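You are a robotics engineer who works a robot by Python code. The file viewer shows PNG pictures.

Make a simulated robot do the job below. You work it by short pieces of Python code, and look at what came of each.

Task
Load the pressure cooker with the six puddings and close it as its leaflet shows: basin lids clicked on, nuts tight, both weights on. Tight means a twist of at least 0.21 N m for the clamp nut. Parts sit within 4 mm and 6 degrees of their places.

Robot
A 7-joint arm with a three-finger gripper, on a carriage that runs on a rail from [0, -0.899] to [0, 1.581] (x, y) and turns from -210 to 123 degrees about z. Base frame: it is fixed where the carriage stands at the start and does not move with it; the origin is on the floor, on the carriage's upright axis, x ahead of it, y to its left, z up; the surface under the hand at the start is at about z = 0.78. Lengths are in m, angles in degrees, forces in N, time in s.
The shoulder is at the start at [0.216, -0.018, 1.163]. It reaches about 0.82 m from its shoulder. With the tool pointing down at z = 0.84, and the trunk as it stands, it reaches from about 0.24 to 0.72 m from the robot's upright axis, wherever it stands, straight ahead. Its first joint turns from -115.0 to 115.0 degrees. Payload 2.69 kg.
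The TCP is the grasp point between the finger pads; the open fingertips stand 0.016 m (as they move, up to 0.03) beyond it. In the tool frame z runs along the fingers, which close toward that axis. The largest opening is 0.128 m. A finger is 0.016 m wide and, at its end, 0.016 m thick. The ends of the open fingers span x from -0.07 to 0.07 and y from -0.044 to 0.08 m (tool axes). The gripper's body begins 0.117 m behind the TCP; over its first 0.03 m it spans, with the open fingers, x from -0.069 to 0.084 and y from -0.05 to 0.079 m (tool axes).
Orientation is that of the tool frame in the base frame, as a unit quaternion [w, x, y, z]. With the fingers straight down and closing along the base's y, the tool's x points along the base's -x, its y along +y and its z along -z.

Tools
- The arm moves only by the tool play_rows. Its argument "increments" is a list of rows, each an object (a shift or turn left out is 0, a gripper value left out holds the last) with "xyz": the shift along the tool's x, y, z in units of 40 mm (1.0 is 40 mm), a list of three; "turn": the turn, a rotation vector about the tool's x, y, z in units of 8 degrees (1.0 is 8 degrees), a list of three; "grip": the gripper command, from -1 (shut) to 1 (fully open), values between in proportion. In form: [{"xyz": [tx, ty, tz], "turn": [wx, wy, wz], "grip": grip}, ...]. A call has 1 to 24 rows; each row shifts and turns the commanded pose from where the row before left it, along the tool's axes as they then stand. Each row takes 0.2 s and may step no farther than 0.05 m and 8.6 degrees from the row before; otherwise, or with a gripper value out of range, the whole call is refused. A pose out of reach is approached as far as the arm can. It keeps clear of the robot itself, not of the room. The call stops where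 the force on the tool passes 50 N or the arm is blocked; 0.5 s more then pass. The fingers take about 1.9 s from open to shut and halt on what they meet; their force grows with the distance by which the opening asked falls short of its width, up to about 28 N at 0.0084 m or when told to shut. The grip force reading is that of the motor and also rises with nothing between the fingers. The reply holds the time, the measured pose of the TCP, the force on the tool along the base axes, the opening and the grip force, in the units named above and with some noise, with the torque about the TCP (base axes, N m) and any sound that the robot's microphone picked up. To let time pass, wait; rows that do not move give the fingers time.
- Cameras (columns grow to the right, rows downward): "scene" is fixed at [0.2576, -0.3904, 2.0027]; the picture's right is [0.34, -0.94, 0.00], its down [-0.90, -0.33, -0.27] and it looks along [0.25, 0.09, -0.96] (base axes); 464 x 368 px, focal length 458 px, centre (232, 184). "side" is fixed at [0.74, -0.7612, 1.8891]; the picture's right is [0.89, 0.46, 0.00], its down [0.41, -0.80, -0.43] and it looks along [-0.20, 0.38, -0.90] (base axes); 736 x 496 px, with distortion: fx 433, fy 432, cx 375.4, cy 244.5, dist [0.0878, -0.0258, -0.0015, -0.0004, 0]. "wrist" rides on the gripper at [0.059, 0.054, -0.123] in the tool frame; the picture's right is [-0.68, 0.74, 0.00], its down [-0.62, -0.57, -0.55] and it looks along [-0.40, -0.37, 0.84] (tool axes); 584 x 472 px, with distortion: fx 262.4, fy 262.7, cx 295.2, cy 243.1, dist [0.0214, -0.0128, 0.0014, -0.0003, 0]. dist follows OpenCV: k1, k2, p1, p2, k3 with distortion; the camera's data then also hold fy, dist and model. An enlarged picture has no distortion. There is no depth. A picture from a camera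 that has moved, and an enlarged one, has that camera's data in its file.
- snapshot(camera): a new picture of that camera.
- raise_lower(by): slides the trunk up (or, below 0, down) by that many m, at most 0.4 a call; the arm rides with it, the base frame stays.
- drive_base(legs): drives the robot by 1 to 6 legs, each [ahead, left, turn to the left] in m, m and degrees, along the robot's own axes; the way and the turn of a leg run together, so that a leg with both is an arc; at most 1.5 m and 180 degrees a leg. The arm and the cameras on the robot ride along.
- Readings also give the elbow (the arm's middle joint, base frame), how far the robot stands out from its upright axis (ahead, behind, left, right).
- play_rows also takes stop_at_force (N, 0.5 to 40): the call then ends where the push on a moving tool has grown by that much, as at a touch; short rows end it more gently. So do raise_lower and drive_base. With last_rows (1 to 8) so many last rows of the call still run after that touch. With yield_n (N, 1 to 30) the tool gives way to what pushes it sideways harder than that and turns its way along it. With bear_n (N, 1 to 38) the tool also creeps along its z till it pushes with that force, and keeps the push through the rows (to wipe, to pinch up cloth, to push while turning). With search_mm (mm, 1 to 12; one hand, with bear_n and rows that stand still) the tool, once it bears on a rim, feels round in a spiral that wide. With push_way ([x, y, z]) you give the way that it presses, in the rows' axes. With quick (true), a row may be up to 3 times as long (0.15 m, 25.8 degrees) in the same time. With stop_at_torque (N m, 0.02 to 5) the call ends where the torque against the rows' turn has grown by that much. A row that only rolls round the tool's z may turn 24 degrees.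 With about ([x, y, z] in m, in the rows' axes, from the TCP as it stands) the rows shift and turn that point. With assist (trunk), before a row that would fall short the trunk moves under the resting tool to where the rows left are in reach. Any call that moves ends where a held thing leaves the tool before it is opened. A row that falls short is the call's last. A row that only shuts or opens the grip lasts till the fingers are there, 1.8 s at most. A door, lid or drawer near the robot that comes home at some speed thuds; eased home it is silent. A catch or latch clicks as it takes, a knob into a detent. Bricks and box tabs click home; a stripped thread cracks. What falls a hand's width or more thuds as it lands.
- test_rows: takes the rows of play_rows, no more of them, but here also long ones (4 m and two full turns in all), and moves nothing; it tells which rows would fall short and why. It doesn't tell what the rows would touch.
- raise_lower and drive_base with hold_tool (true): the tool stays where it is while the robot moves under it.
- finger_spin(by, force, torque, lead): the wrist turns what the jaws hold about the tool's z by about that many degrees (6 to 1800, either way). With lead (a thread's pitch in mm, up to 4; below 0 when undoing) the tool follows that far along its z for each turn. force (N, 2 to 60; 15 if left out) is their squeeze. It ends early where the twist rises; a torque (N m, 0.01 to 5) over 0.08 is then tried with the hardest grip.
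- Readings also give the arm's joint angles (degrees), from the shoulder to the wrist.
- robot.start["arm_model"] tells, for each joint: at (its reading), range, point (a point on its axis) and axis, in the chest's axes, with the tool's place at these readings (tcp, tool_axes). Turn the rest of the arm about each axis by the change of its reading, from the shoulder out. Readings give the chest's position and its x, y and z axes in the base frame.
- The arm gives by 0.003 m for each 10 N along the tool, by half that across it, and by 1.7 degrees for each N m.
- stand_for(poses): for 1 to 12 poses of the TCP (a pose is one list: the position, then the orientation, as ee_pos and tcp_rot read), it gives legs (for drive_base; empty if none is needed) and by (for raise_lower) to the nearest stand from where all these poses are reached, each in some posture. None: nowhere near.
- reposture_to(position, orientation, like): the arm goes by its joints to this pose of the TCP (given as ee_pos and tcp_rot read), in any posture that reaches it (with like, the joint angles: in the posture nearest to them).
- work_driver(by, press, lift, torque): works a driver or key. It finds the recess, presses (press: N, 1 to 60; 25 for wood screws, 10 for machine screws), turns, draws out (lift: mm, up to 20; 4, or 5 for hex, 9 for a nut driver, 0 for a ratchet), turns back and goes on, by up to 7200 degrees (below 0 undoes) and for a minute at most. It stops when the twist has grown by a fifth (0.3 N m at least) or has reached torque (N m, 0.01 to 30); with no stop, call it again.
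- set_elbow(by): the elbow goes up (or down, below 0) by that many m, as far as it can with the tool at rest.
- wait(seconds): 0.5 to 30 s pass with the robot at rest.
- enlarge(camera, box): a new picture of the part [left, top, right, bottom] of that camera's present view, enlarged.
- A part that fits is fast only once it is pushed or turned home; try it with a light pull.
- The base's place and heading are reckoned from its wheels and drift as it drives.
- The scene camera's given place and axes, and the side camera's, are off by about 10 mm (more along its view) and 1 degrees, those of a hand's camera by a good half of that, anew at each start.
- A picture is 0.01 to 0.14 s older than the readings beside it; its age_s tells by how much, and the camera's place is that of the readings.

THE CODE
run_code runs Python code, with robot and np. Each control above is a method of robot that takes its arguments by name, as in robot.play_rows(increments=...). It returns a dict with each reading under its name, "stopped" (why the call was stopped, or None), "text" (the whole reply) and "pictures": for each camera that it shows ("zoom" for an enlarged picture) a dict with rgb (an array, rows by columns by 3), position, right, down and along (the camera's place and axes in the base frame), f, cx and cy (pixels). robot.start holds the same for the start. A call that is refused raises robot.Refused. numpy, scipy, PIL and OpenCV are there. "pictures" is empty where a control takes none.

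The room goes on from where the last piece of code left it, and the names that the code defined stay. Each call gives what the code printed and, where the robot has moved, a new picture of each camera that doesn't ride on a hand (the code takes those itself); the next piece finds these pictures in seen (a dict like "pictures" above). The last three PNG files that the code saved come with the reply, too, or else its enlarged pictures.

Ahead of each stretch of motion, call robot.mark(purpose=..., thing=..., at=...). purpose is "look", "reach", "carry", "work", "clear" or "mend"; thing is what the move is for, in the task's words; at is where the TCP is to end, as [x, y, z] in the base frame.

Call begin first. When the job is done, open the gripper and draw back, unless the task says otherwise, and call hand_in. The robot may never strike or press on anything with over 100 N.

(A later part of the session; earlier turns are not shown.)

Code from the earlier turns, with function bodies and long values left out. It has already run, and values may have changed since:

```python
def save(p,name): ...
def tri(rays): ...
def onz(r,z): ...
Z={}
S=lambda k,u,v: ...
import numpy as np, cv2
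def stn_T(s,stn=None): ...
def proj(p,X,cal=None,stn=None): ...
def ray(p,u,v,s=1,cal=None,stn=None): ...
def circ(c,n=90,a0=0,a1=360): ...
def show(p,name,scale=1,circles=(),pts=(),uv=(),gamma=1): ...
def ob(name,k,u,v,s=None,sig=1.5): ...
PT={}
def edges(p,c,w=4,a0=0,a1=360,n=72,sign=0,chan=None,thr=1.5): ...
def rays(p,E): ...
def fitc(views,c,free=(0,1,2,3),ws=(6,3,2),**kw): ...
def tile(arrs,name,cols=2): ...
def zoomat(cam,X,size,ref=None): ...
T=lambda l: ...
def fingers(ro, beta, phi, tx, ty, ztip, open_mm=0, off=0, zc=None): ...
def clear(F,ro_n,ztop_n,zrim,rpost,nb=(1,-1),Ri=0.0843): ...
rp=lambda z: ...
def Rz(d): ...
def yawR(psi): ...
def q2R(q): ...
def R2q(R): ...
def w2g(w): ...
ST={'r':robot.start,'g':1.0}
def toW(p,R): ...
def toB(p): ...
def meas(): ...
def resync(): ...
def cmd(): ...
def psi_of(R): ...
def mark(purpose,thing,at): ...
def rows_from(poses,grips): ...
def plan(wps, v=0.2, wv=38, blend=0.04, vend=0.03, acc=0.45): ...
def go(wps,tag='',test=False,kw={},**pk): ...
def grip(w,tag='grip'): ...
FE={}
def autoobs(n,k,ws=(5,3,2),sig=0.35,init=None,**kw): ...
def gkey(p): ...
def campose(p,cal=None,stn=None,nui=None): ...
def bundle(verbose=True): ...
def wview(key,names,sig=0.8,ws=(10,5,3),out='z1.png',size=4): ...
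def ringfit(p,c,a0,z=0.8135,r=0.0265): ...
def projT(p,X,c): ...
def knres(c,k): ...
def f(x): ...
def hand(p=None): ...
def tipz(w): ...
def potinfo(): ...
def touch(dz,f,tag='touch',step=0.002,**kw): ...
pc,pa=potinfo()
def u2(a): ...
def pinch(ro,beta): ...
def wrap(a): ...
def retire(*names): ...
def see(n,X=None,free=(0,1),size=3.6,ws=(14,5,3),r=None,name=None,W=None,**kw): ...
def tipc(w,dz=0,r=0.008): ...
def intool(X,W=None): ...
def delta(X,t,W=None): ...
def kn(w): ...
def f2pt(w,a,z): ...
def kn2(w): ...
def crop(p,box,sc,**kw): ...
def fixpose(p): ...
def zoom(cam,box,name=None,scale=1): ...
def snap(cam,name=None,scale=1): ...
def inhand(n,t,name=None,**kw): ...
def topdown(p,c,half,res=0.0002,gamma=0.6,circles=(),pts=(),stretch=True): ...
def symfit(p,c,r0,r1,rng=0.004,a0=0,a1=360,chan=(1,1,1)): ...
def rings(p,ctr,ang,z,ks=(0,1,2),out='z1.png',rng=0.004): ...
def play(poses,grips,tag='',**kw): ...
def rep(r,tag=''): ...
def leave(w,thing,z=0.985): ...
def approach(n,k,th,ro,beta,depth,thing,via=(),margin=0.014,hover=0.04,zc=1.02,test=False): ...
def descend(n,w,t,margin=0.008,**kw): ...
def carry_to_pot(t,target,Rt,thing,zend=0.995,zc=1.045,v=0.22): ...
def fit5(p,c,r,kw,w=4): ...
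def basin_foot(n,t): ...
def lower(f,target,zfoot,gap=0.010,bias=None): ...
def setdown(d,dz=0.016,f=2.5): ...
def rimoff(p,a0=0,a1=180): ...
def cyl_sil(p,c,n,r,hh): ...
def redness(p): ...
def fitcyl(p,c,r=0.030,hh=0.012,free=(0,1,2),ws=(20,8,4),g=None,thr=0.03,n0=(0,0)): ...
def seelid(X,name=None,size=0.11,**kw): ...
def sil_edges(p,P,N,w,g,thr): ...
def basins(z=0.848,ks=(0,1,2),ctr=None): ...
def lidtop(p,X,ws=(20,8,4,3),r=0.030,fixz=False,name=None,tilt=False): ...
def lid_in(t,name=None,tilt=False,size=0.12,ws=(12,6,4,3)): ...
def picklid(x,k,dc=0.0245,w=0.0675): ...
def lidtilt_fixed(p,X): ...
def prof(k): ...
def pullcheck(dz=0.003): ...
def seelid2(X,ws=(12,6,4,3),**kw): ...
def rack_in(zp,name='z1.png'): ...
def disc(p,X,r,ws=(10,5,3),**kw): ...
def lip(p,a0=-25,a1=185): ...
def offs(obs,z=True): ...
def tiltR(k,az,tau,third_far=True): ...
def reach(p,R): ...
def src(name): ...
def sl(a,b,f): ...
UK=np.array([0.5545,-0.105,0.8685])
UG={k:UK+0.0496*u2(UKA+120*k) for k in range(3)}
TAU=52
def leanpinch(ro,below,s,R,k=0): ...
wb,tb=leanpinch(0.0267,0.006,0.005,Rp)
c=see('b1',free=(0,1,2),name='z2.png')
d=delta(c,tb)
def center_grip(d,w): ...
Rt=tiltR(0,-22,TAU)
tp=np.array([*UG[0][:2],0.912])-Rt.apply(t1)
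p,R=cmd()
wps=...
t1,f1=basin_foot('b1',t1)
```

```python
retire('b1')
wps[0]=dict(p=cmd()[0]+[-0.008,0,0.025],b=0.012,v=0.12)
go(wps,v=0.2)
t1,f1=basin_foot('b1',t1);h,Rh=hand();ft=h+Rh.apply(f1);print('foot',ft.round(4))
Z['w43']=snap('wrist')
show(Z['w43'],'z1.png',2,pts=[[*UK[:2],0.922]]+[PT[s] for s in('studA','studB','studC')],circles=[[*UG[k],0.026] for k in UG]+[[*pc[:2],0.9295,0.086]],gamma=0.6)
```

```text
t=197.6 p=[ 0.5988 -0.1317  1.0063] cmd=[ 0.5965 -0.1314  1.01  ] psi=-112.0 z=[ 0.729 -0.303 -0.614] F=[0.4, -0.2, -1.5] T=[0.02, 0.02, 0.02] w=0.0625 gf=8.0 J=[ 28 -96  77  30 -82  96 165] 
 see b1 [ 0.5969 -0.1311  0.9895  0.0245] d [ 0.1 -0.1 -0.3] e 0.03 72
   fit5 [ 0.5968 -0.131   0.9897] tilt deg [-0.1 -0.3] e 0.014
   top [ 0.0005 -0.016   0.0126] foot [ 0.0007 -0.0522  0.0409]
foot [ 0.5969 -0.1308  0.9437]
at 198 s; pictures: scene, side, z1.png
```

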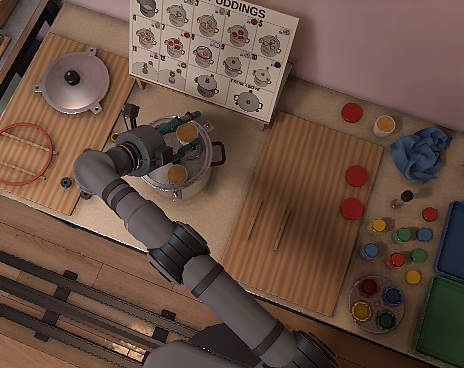

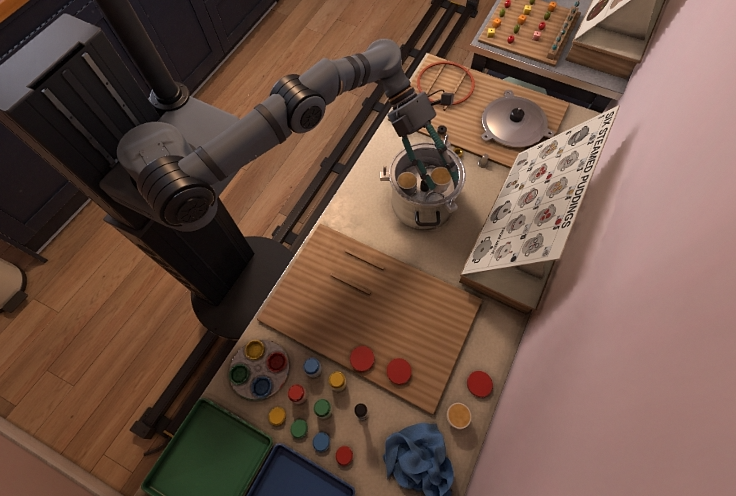

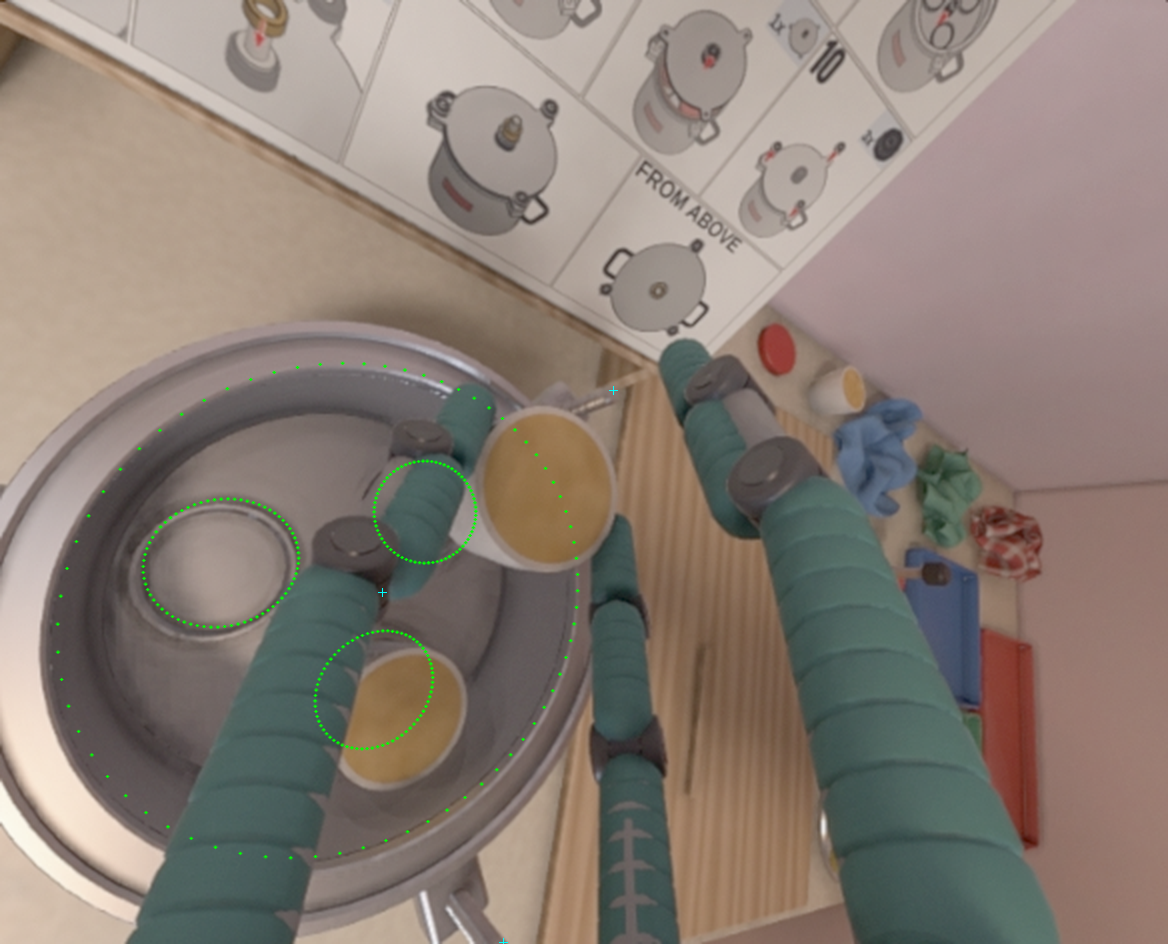

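```python
qA=zoom('wrist',[50,225,170,335]);c1,e,E=fitc([(qA,dict(a0=-100,a1=200))],[0.551,-0.055,0.871,0.0277],free=(0,1),ws=(16,8),sign=-1);c1,e,E=fitc([(qA,)],c1,free=(0,1,2),ws=(6,4,3),sign=-1);print('ringA',c1.round(4),e,len(E[0]));fit5(qA,c1,0.0277,dict(sign=-1),w=3)
a1=show(qA,None,1,[c1],gamma=0.6)
cC=see('b3',X=[0.506,-0.130,0.910],free=(0,1,2),a0=150,a1=400);a2=ST['img'];fit5(ST['last'],cC,0.0245,dict(FE['b3']['kw'],a0=150,a1=400))
qP=zoom('wrist',[0,140,330,472]);ci,e,E=fitc([(qP,)],[pc[0]-0.004,pc[1]+0.001,0.931,0.0865],ws=(6,3,2),free=(0,1,2),sign=1,n=120);print('rim',ci.round(4),e,len(E[0]))
cB=np.array([c1[0]+0.0415,c1[1]-0.0752,0.8715,0.0277])
qB=zoom('wrist',[165,210,262,295]);a3=show(qB,None,1,[cB],gamma=0.6)
tile([a1,a2,a3,show(qP,None,1,[ci],gamma=0.6)],'z1.png')
Z['d43']=zoom('side',[385,135,475,225]);show(Z['d43'],'z2.png',1.5,gamma=0.6)
```

```text
ringA [ 0.5514 -0.0543  0.867   0.0277] 0.046701105504195345 69
   fit5 [ 0.5513 -0.0544  0.8676] tilt deg [-2.  -2.8] e 0.032
 see b3 [ 0.5078 -0.1299  0.9086  0.0245] d [ 1.8  0.1 -1.4] e 0.09 62
   fit5 [ 0.5076 -0.1302  0.9091] tilt deg [-2.1 -2.3] e 0.012
rim [ 0.5511 -0.1024  0.9304  0.0865] 0.17412120706222778 93
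at 198 s; pictures: z1.png, z2.png
```

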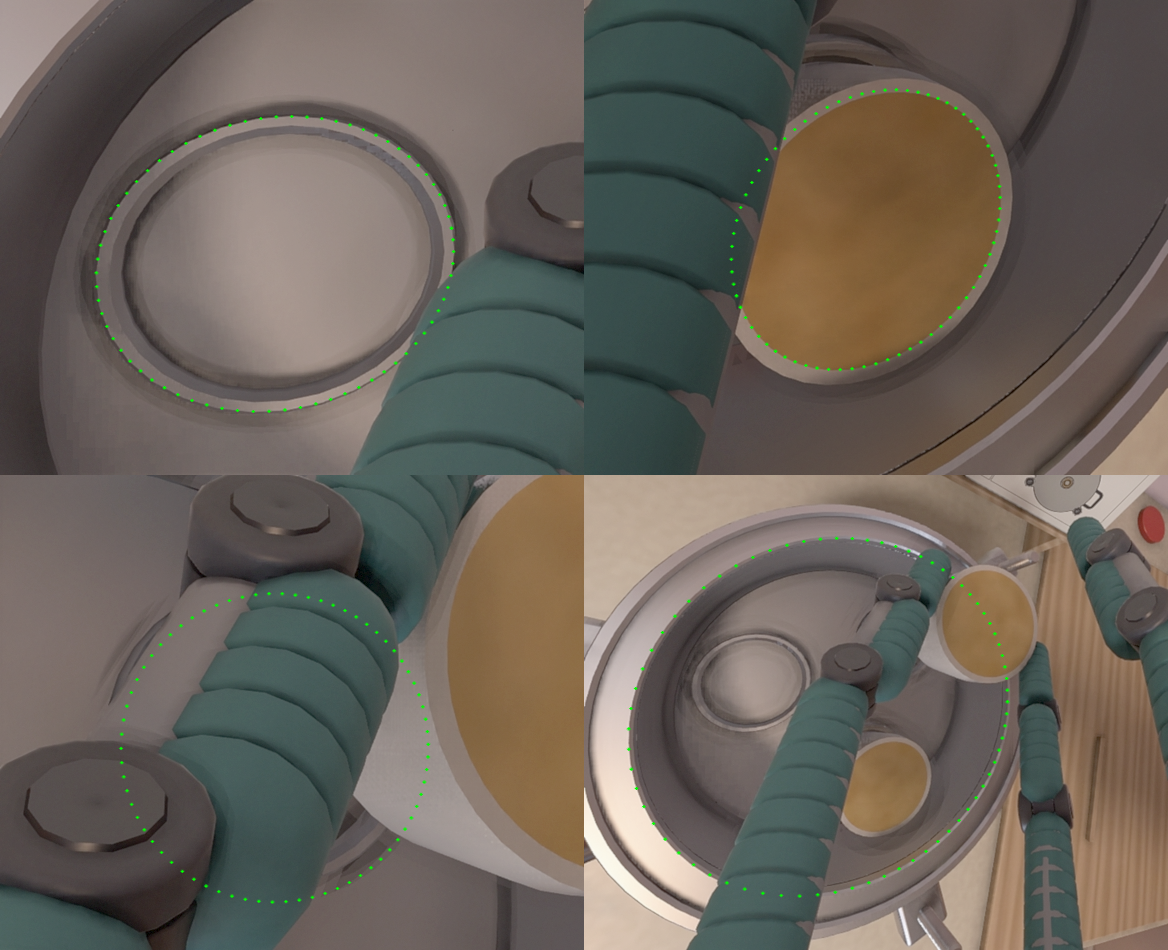

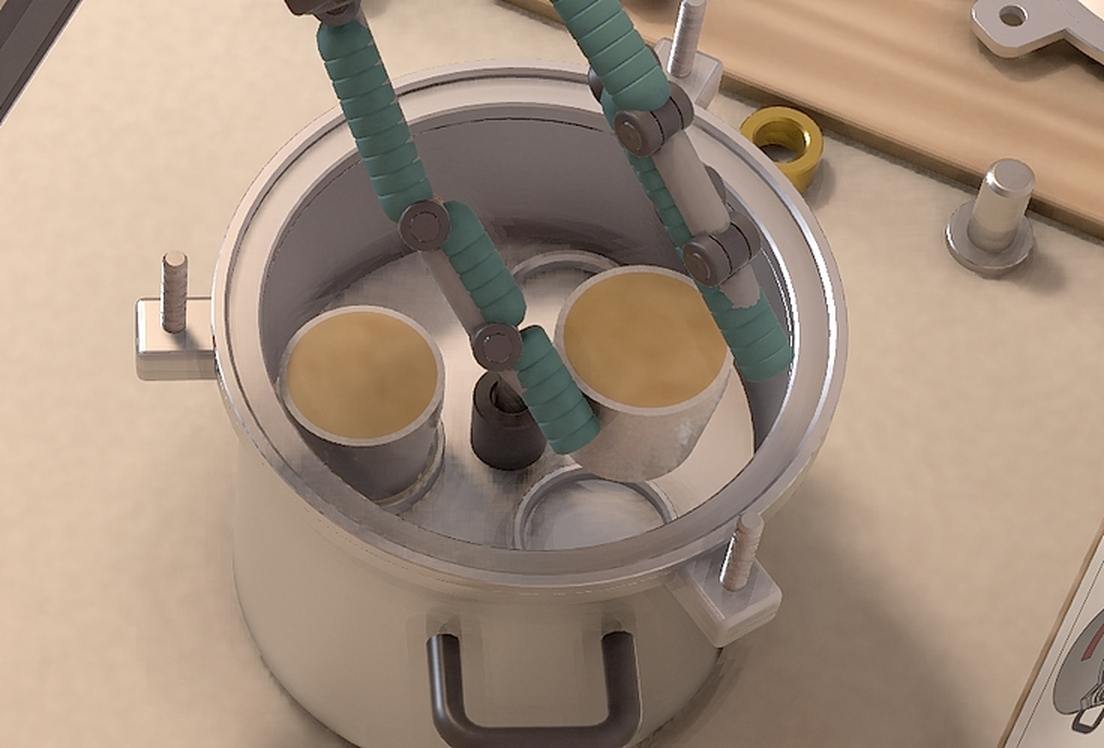

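```python
def third(A,Cf,sgn=1):
    v=(A-Cf)[:2];a=np.degrees(np.arctan2(v[1],v[0]));m=(A+Cf)[:2]/2;print('  base',np.linalg.norm(v).round(4),a.round(1));return m+sgn*0.0744*u2(a-90)[:2]
def ringfit(X,size=0.09,**kw):
    q=zoomat('wrist',X,size);c1,e,E=fitc([(q,kw)],[*X[:3],0.0277],free=(0,1),ws=(12,6),sign=-1);c1,e,E=fitc([(q,kw)],c1,free=(0,1,2),ws=(5,4,3),sign=-1);ST['img']=show(q,None,1,[c1],gamma=0.6)
    return fit5(q,c1,0.0277,dict(sign=-1,**kw),w=3)[0]
def footof(X,**kw):
    c=see('b3',X=X,free=(0,1,2),**kw);c,n=fit5(ST['last'],c,0.0245,dict(FE['b3']['kw'],**kw));return c,c-0.046*n,n
tp=lower(f1,[0.5949,-0.1284],0.8655,gap=0.014)
t1,f1=basin_foot('b1',t1);h,Rh=hand();ft=h+Rh.apply(f1);print('foot',ft.round(4))
Z['w44']=snap('wrist');show(Z['w44'],'z1.png',2,circles=[[0.5513,-0.0544,0.8676,0.0277],[0.5949,-0.1284,0.8676,0.0277],[0.5076,-0.1302,0.9091,0.0245],[*ft,0.022]],gamma=0.6)
Z['d44']=zoom('side',[385,135,475,225]);show(Z['d44'],'z2.png',1.5,gamma=0.6)
```

```text
t=198.8 p=[ 0.598  -0.1293  0.9428] cmd=[ 0.5945 -0.129   0.9458] psi=-112.2 z=[ 0.73  -0.303 -0.613] F=[0.6, 0.7, -0.9] T=[0.03, 0.02, -0.01] w=0.0625 gf=7.3 J=[ 26 -94  85  27 -82  92 171] 
 see b1 [ 0.5949 -0.1287  0.9253  0.0245] d [ 0.  -0.1 -0.2] e 0.02 72
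   fit5 [ 0.5948 -0.1286  0.9255] tilt deg [-0.1 -0.3] e 0.014
   top [ 0.0005 -0.016   0.0126] foot [ 0.0007 -0.0522  0.0409]
foot [ 0.5949 -0.1284  0.8795]
at 199 s; pictures: scene, side, z1.png, z2.png
```

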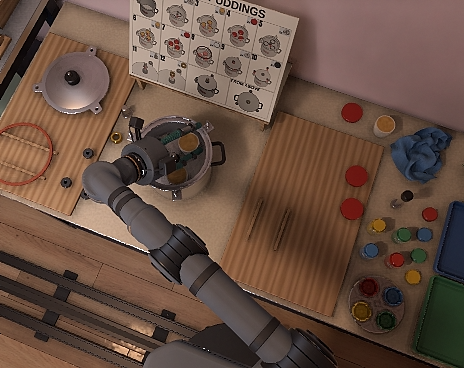

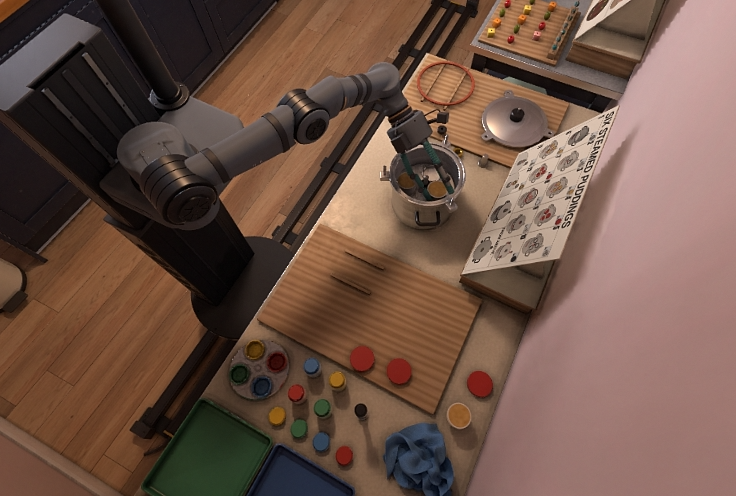

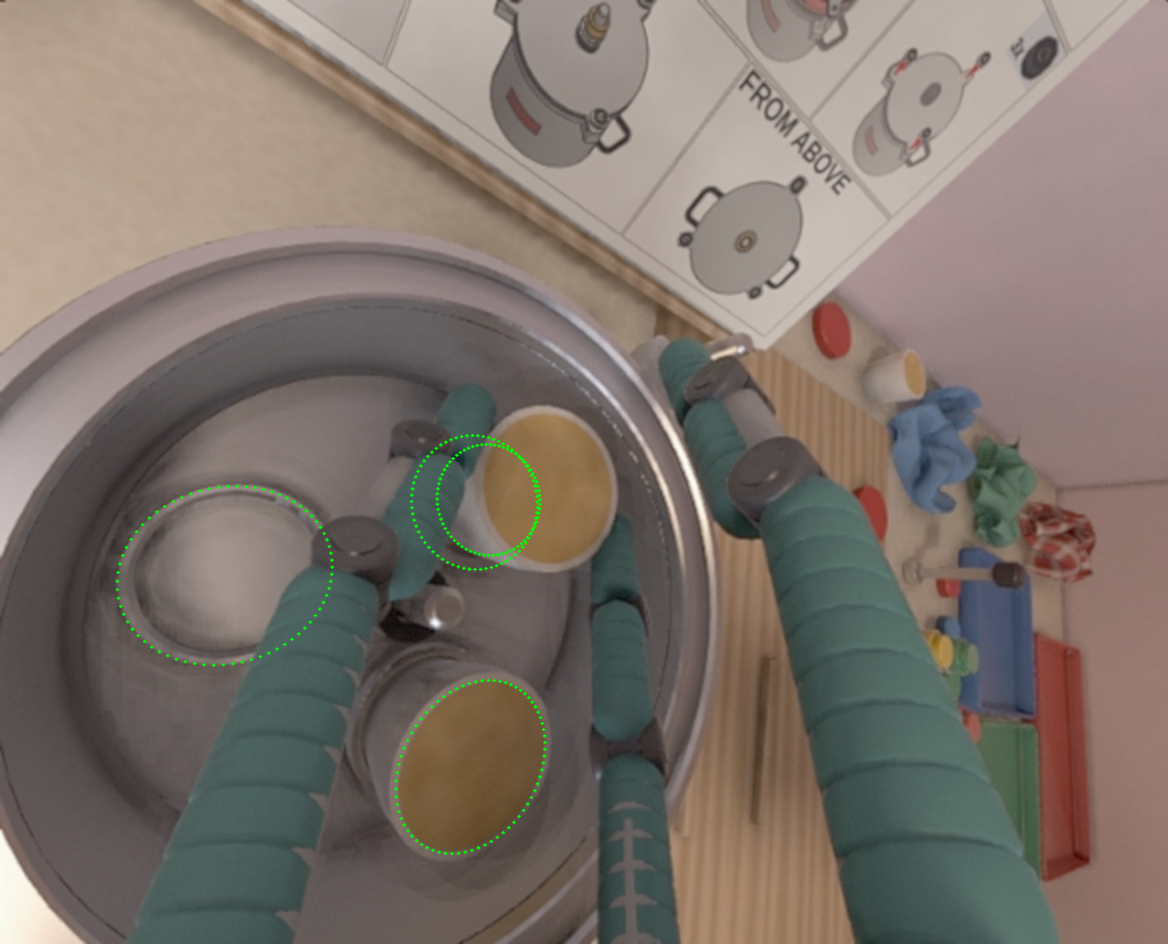

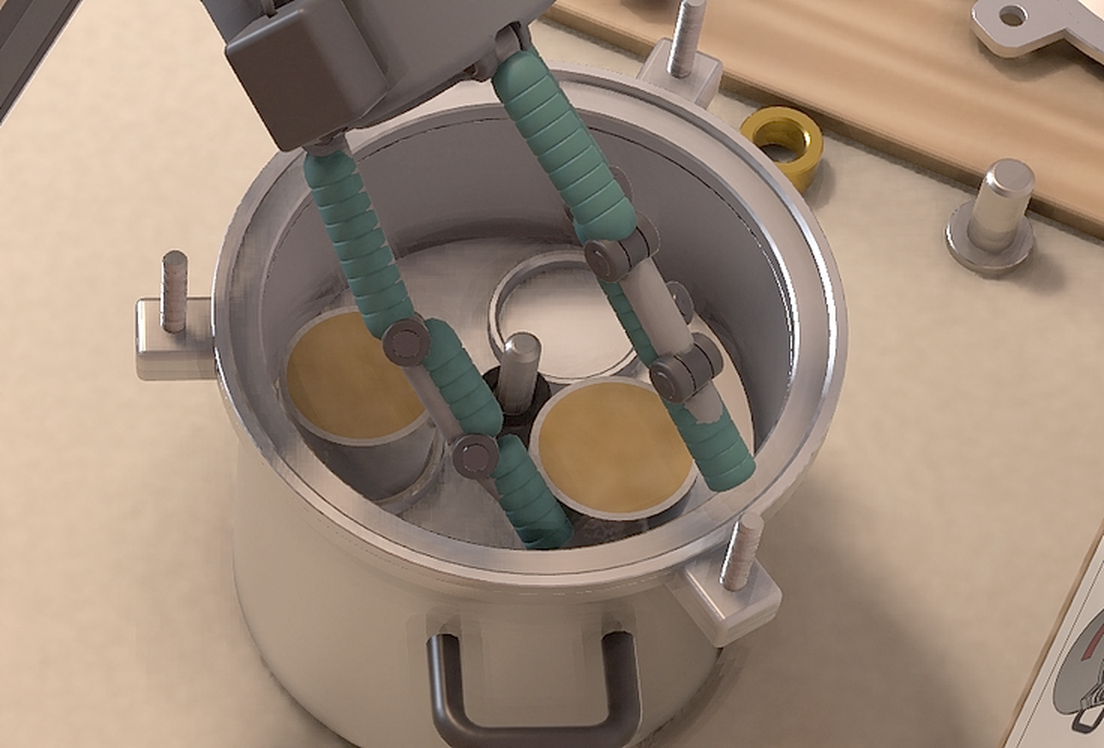

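```python
A_=ringfit(np.array([0.5513,-0.0544,0.8676]),a0=-60,a1=190);a1=ST['img']
cC,fC,nC=footof([0.5076,-0.1302,0.9091]);a2=ST['img']
rC=fC+0.004*nC;B_=third(A_,rC);print(rC.round(4),B_.round(4),ft.round(4))
qB=zoomat('wrist',[*B_,0.8676],0.09)
tile([a1,a2,show(qB,None,1,[[*B_,0.8676,0.0277]],gamma=0.6)],'z1.png')
p,R=cmd();print(reach(p+[0,0,-0.02],R))
```

```text
fit5 [ 0.5514 -0.0549  0.8696] tilt deg [-1.9 -1.7] e 0.029
 see b3 [ 0.5077 -0.1308  0.9084  0.0245] d [ 0.1 -0.6 -0.7] e 0.19 55
   fit5 [ 0.5077 -0.1306  0.9096] tilt deg [-2.  -2.3] e 0.012
  base 0.0852 60.3
[ 0.5092 -0.1289  0.8676] [ 0.5949 -0.1288] [ 0.5949 -0.1284  0.8795]
every row is in reach
at 199 s; pictures: scene, side, z1.png
```

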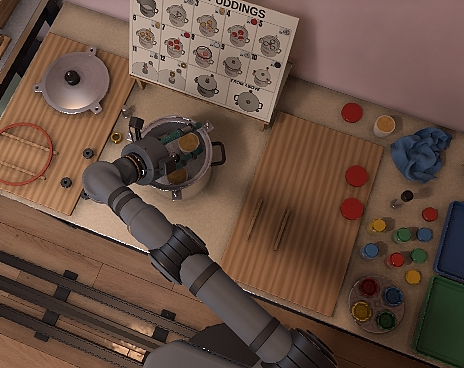

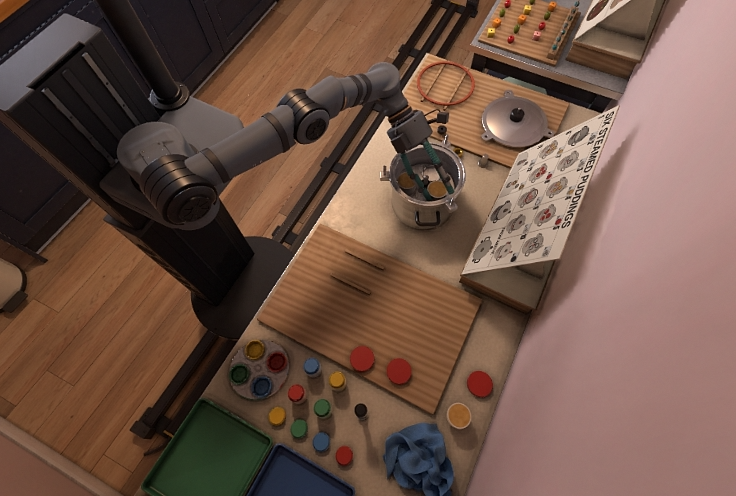

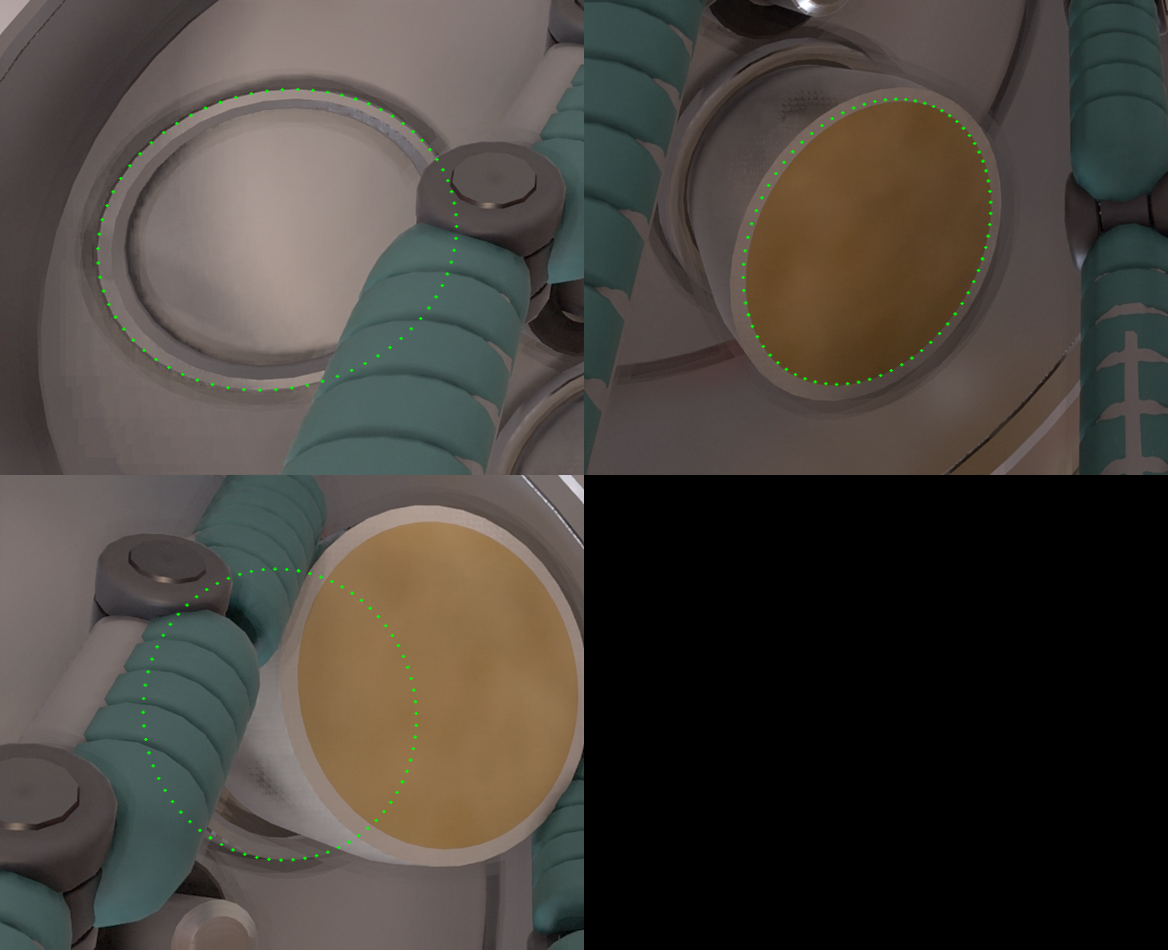

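```python
setdown([0,-0.0003],dz=0.0181,f=2.5)
t1,f1=basin_foot('b1',t1);h,Rh=hand();ft=h+Rh.apply(f1);print('foot',ft.round(4))
cC,fC,nC=footof([0.5076,-0.1302,0.9091])
q=zoom('wrist',[150,170,340,350]);show(q,'z1.png',1.5,gamma=0.6)
```

```text
touch t=201.2 p=[ 0.5955 -0.1282  0.9286] cmd=[ 0.5945 -0.1293  0.9316] psi=-112.2 z=[ 0.73  -0.303 -0.613] F=[0.4, 0.2, 0.6] T=[0.0, -0.03, 0.0] w=0.0625 gf=7.1 J=[ 25 -94  87  27 -81  91 172] stopped in row 9: the force on the tool changed by as much as was asked; the commanded pose now lies on the row's line, as far along as the tool got
 see b1 [ 0.5951 -0.1294  0.9104  0.0245] d [ 0.3 -0.5 -0.9] e 0.12 72
   fit5 [ 0.5949 -0.129   0.9113] tilt deg [ 0.9 -0.8] e 0.013
   top [ 0.0005 -0.0158  0.0127] foot [ 0.0008 -0.0527  0.0403]
foot [ 0.5942 -0.1283  0.8654]
 see b3 [ 0.5093 -0.1329  0.9099  0.0245] d [ 1.7 -2.7  0.8] e 0.2 66
   fit5 [ 0.5099 -0.132   0.9117] tilt deg [ 0.6 -2.1] e 0.014
at 201 s; pictures: scene, side, z1.png
```

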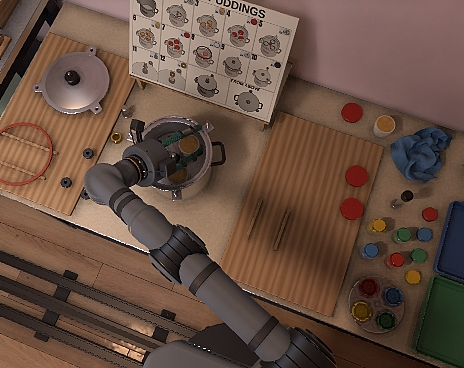

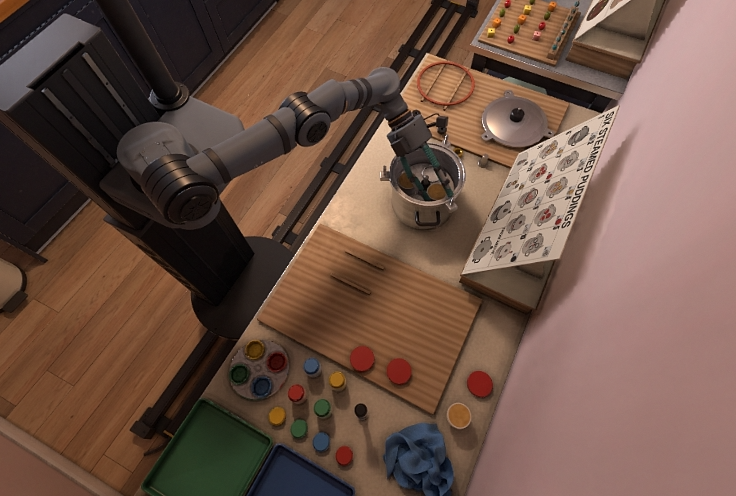

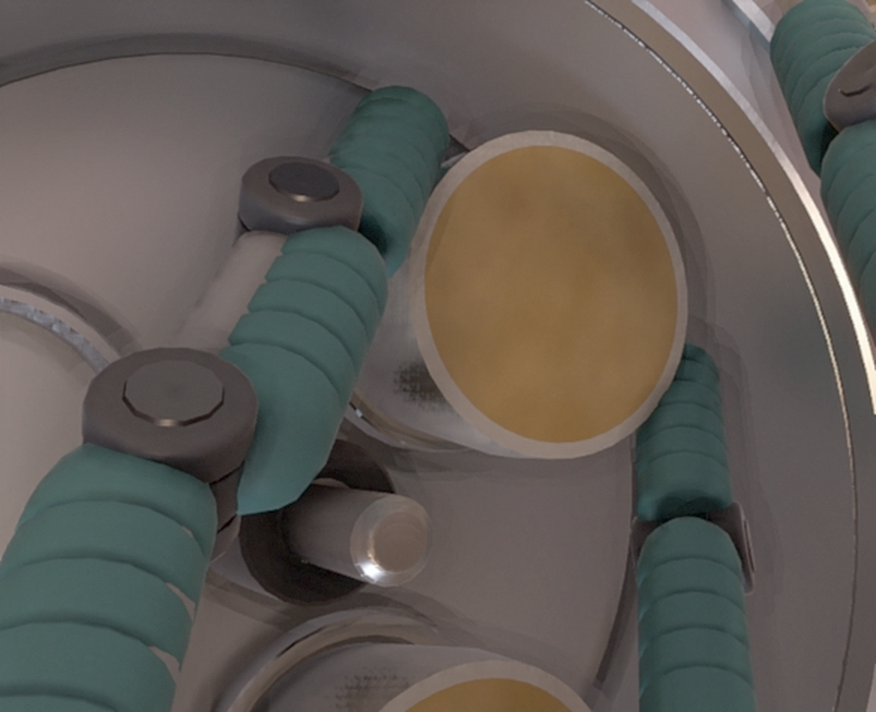

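```python
p,R=cmd();mark('clear','pudding basin',[*p[:2],1.0]);grip(0.070)
cB,fB,nB=footof([0.5949,-0.129,0.9113])
Rp=tiltR(0,-12,TAU);wb,tb=leanpinch(0.0265,0.006,0.005,Rp);g=PT['b2']+[-0.004,0.001,0.003]-Rp.apply(tb);az=Rp.apply([0,0,1])
go([dict(p=[*p[:2],0.985])],v=0.14,vend=0.12)
wps=[dict(p=[*p[:2],1.035],b=0.03),dict(p=[0.63,-0.30,1.03],w=wb+0.016,b=0.08),dict(p=g-az*0.16+[0,0,0.01],R=Rp,b=0.08),dict(p=g-az*0.04+[0,0,0.015])]
go(wps,v=0.22,test=True)
```

```text
grip t=201.8 p=[ 0.5955 -0.1289  0.9271] cmd=[ 0.5945 -0.1293  0.9316] psi=-112.2 z=[ 0.73  -0.303 -0.613] F=[-0.4, 0.3, -0.2] T=[0.0, 0.01, 0.03] w=0.0696 gf=0.0 J=[ 25 -94  87  27 -81  91 172] mean force: [0.4, 0.01, -0.12]
 see b3 [ 0.5955 -0.1298  0.9103  0.0245] d [ 0.6 -0.8 -1. ] e 0.16 52
   fit5 [ 0.5955 -0.1301  0.911 ] tilt deg [ 0.2 -2.8] e 0.013
 t=202.8 p=[ 0.596  -0.131   0.9823] cmd=[ 0.5945 -0.1293  0.985 ] psi=-111.9 z=[ 0.731 -0.299 -0.613] F=[0.5, 0.0, -0.9] T=[0.02, -0.02, 0.02] w=0.0696 gf=0.0 J=[ 29 -97  83  21 -83  98 162] 
17 rows; every row is in reach
at 203 s; pictures: scene, side, 771_zoom.png
```

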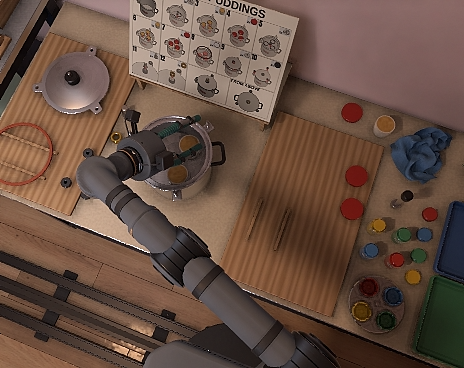

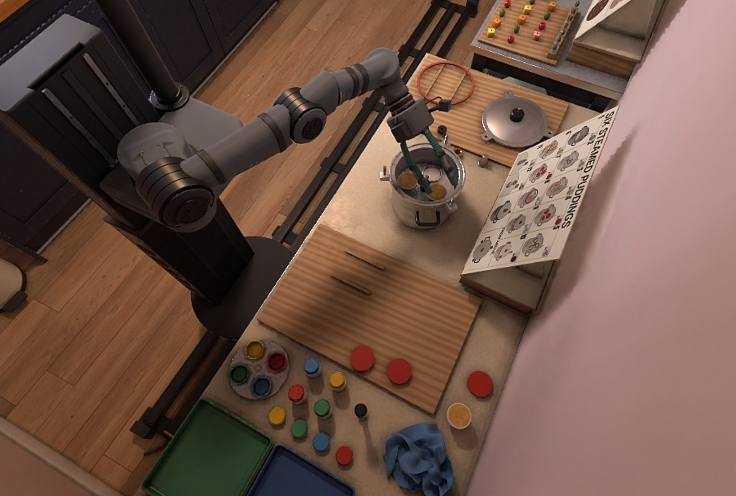

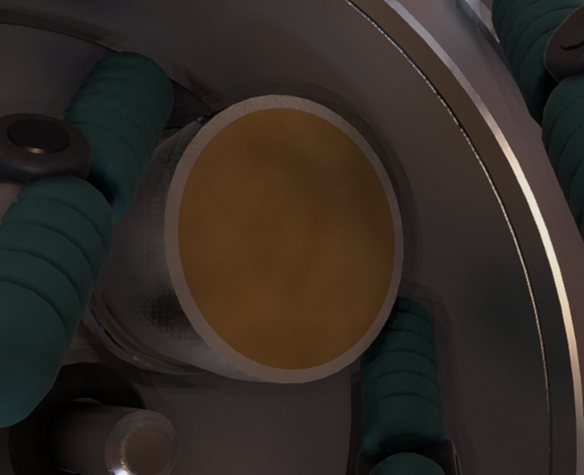

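```python
mark('reach','pudding basin',g);go(wps,v=0.22)
c=see('b2',X=PT['b2']+[-0.004,0.001,0.003],free=(0,1,2),name='z2.png');W=snap('wrist');show(W,'z1.png',1.6,circles=[c],pts=[PT['l1']],gamma=0.7);Z['wb2']=W
d=delta(c,tb);print(d)
x=seelid2(PT['l1']+[-0.004,0,0.006],ws=(16,8,4,3),name='z3.png')
```

```text
t=206.6 p=[ 0.841  -0.5991  0.8863] cmd=[ 0.8395 -0.5977  0.8883] psi=-102.4 z=[ 0.771 -0.169 -0.614] F=[0.7, -0.2, 0.5] T=[0.0, 0.03, 0.0] w=0.0796 gf=0.1 J=[ 68 -74  91  29 -62  20 152] 
 see b2 [ 0.8699 -0.6026  0.8282  0.0245] d [-1.   1.8 -0.8] e 0.02 72
[ 0.02983885 -0.00477052 -0.04039472]
  lid [ 0.8909 -0.5077  0.7937] d [-1.5  2.5 -2. ] tilt [0. 0.] e 0.059 145
at 207 s; pictures: scene, side, z2.png, z1.png, z3.png
```

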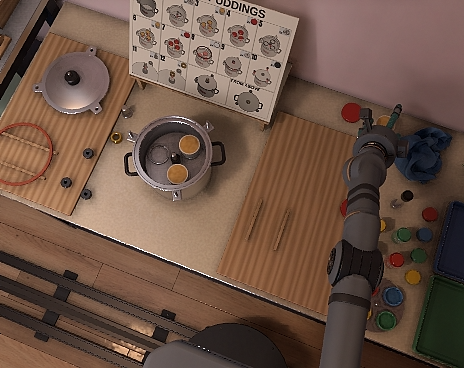

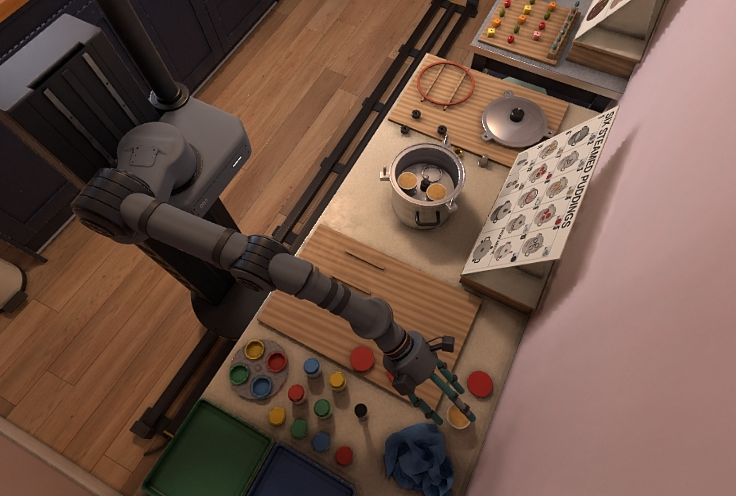

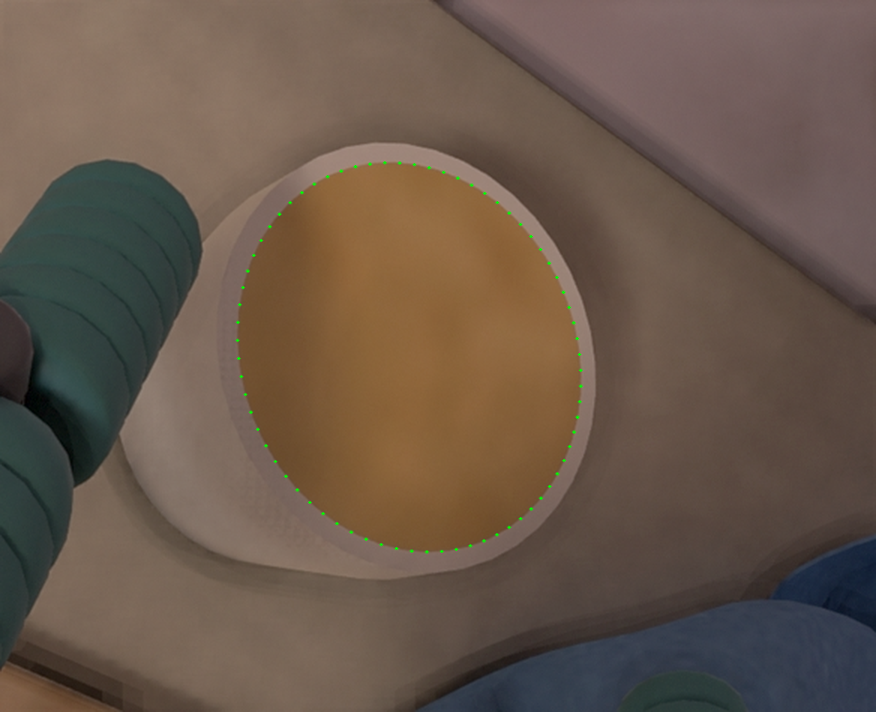

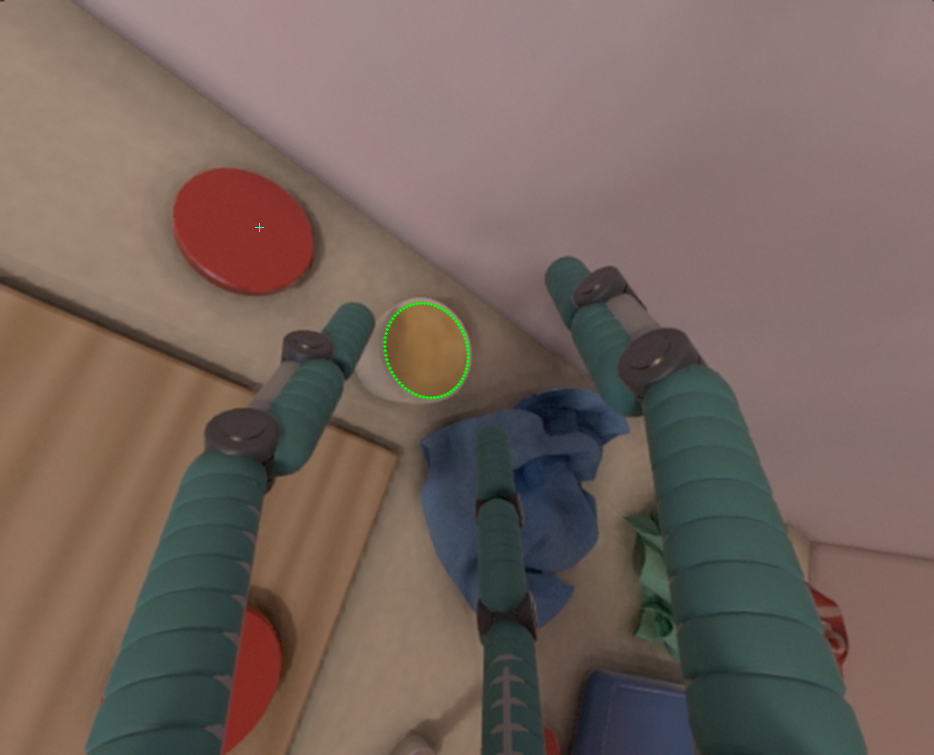

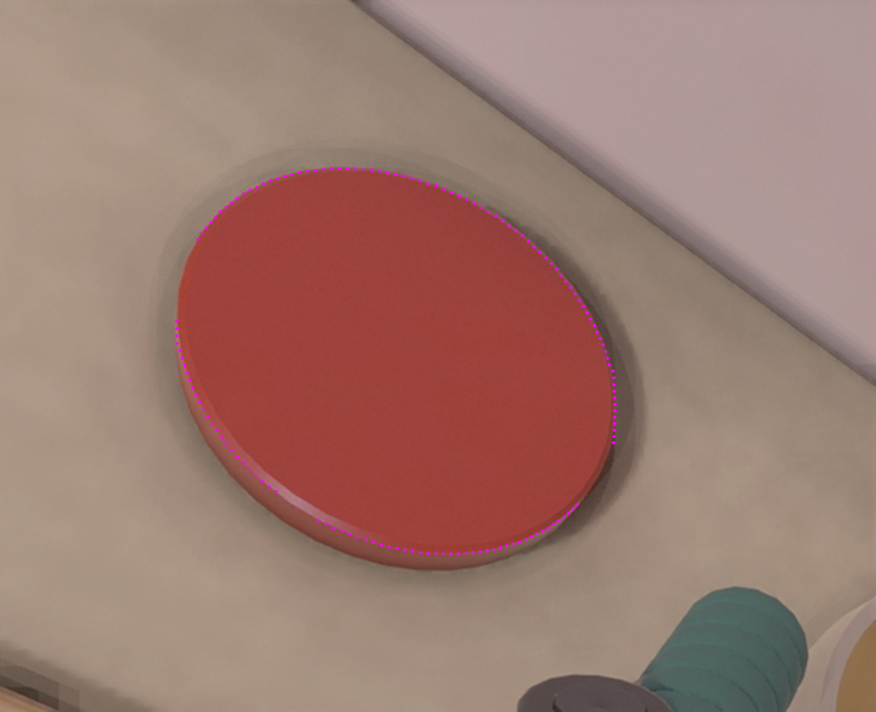

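```python
PT['l1']=x.copy();p,R=cmd()
go([dict(p=p+d+[-0.004,0,0.012],b=0.008),dict(p=p+d,w=wb+0.010)],v=0.09)
t1=inhand('b2',tb);e=R.apply(t1-tb);print('world diff',e.round(4))
if np.linalg.norm(e)>0.001: center_grip(e,wb-0.0048)
else: grip(wb-0.0048)
t1,f1=basin_foot('b2',tb);show(ST['last'],'z1.png',1.5,gamma=0.7)
Rt=tiltR(0,76,TAU);tp=np.array([0.5535,-0.056,0.913])-Rt.apply(t1);print(tp)
p,R=cmd()
wps=[dict(p=p+[-0.008,0.002,0.04],b=0.02,v=0.1),dict(p=[0.70,-0.50,1.02],b=0.1,R=sl(R,Rt,0.2)),dict(p=[0.56,-0.22,1.055],b=0.06,R=sl(R,Rt,0.85)),dict(p=[*tp[:2],1.05],R=Rt,b=0.03),dict(p=[*tp[:2],1.01])]
go(wps+[dict(p=tp)],v=0.2,test=True)
```

```text
t=207.7 p=[ 0.8711 -0.6047  0.8476] cmd=[ 0.8693 -0.6024  0.848 ] psi=-102.3 z=[ 0.772 -0.166 -0.614] F=[0.5, 0.4, -0.8] T=[0.01, 0.02, 0.02] w=0.0737 gf=0.1 J=[ 52 -55  98  23 -61  17 151] 
 see b2 [ 0.8697 -0.6022  0.8286  0.0245] d [-0.2  0.3  0.4] e 0.02 72
   in tool [ 0.0003 -0.015   0.0122]
world diff [-0.0002  0.0003  0.0004]
grip t=208.9 p=[ 0.8709 -0.6049  0.8475] cmd=[ 0.8693 -0.6024  0.848 ] psi=-102.3 z=[ 0.772 -0.166 -0.614] F=[-0.4, -1.0, 0.5] T=[0.0, 0.05, 0.02] w=0.0624 gf=11.0 J=[ 52 -55  98  23 -61  17 151] mean force: [-0.06, -0.27, -0.08]
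 see b2 [ 0.8701 -0.6018  0.8288  0.0245] d [0.2 0.8 0.5] e 0.02 72
   fit5 [ 0.8701 -0.6018  0.8288] tilt deg [0.2 0. ] e 0.016
   top [ 0.0008 -0.0147  0.0122] foot [ 0.0007 -0.0511  0.0404]
[ 0.55414878 -0.05676464  0.93213352]
24 rows; would fall short: row 9, 10 (row 9: the arm would meet the robot's body; short by 0.029 m and 5.0 degrees; another posture of the arm reaches the last pose; with assist the robot looks for a place from which the rows are in reach)
at 209 s; pictures: scene, side, z1.png
```

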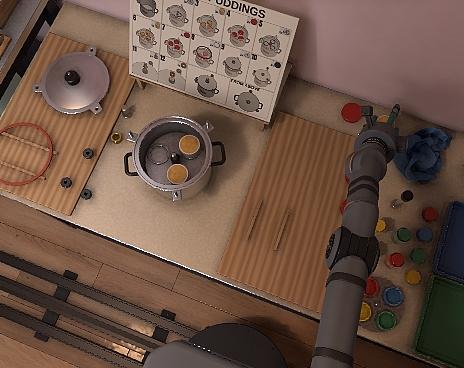

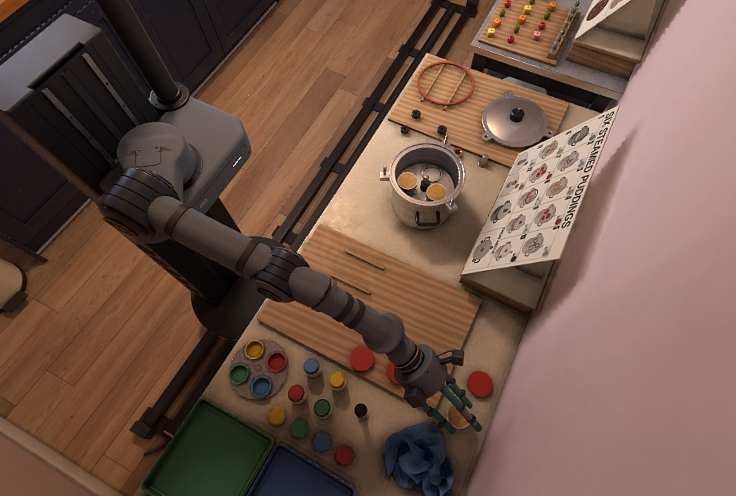

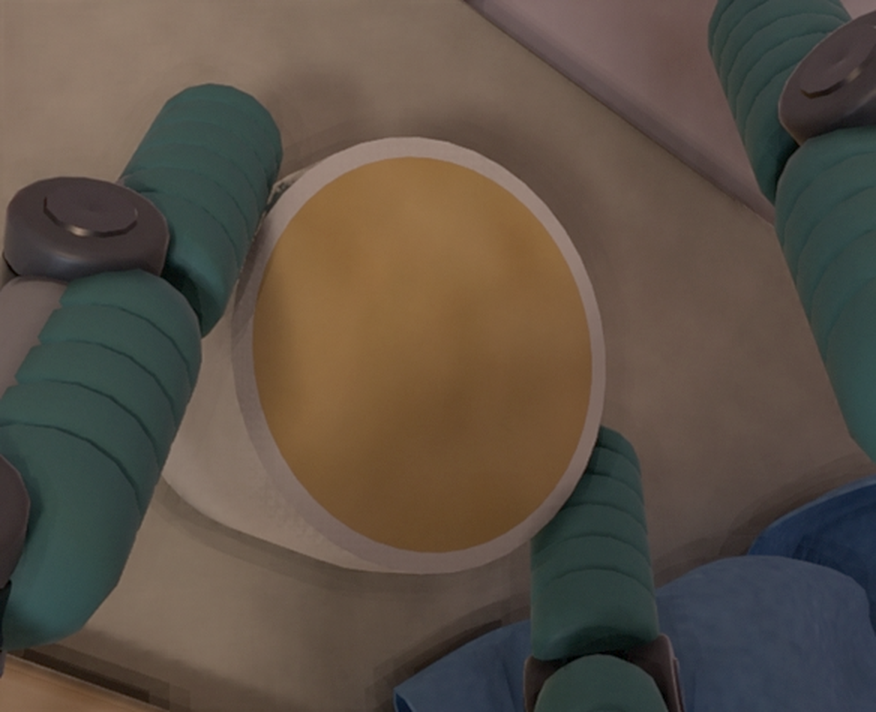

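```python
for a,fa,b,fb in(([0.77,-0.50,1.0],0.3,[0.62,-0.22,1.055],0.8),([0.78,-0.48,1.0],0.45,[0.63,-0.22,1.055],0.85),([0.76,-0.46,1.02],0.15,[0.63,-0.22,1.055],0.6)):
    wps=[dict(p=p+[-0.008,0.002,0.04],b=0.02,v=0.1),dict(p=a,b=0.1,R=sl(R,Rt,fa)),dict(p=b,b=0.06,R=sl(R,Rt,fb)),dict(p=[*tp[:2],1.05],R=Rt,b=0.03),dict(p=[*tp[:2],1.01])]
    go(wps+[dict(p=tp)],v=0.2,test=True)
```

```text
24 rows; every row is in reach
24 rows; every row is in reach
24 rows; every row is in reach
at 209 s; pictures: scene, side
```

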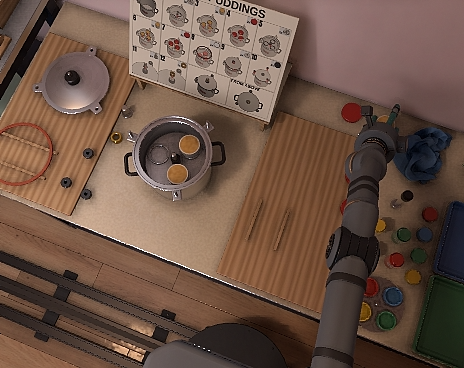

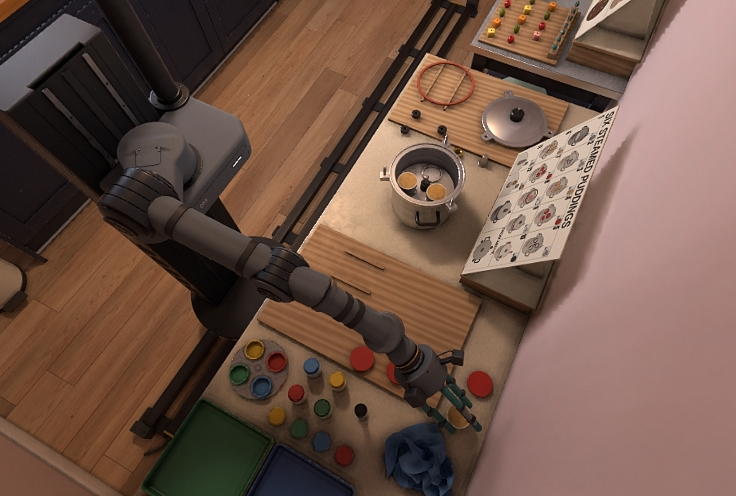

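```python
retire('b2');mark('carry','pudding basin',tp)
wps=[dict(p=p+[-0.008,0.002,0.04],b=0.02,v=0.1),dict(p=[0.77,-0.50,1.0],b=0.1,R=sl(R,Rt,0.3)),dict(p=[0.62,-0.22,1.055],b=0.06,R=sl(R,Rt,0.8)),dict(p=[*tp[:2],1.05],R=Rt,b=0.03),dict(p=[*tp[:2],1.01])]
go(wps,v=0.2)
t1,f1=basin_foot('b2',t1);h,Rh=hand();ft=h+Rh.apply(f1);print('foot',ft.round(4))
Z['w45']=snap('wrist')
show(Z['w45'],'z1.png',2,pts=[[*UK[:2],0.922]]+[PT[s] for s in('studA','studB','studC')],circles=[[*UG[1],0.0277],[0.5955,-0.1301,0.911,0.0245],[0.5095,-0.133,0.911,0.0245],[*pc[:2],0.9295,0.086]],gamma=0.6)
Z['d45']=zoom('side',[385,135,475,225]);show(Z['d45'],'z2.png',1.5,gamma=0.6)
```

```text
t=213.8 p=[ 0.5567 -0.056   1.0067] cmd=[ 0.5541 -0.0568  1.01  ] psi=-14.1 z=[ 0.2    0.761 -0.617] F=[0.6, 0.2, -2.0] T=[0.01, -0.03, -0.05] w=0.0624 gf=10.9 J=[ 38 -80  52  88 -68 -31 150] 
 see b2 [ 0.5535 -0.0559  0.9907  0.0245] d [ 0.   0.1 -0.2] e 0.02 72
   fit5 [ 0.5535 -0.056   0.9908] tilt deg [-0.   0.2] e 0.013
   top [ 0.0008 -0.0148  0.0123] foot [ 0.0007 -0.0511  0.0405]
foot [ 0.5535 -0.0561  0.9448]
at 214 s; pictures: scene, side, z1.png, z2.png
```

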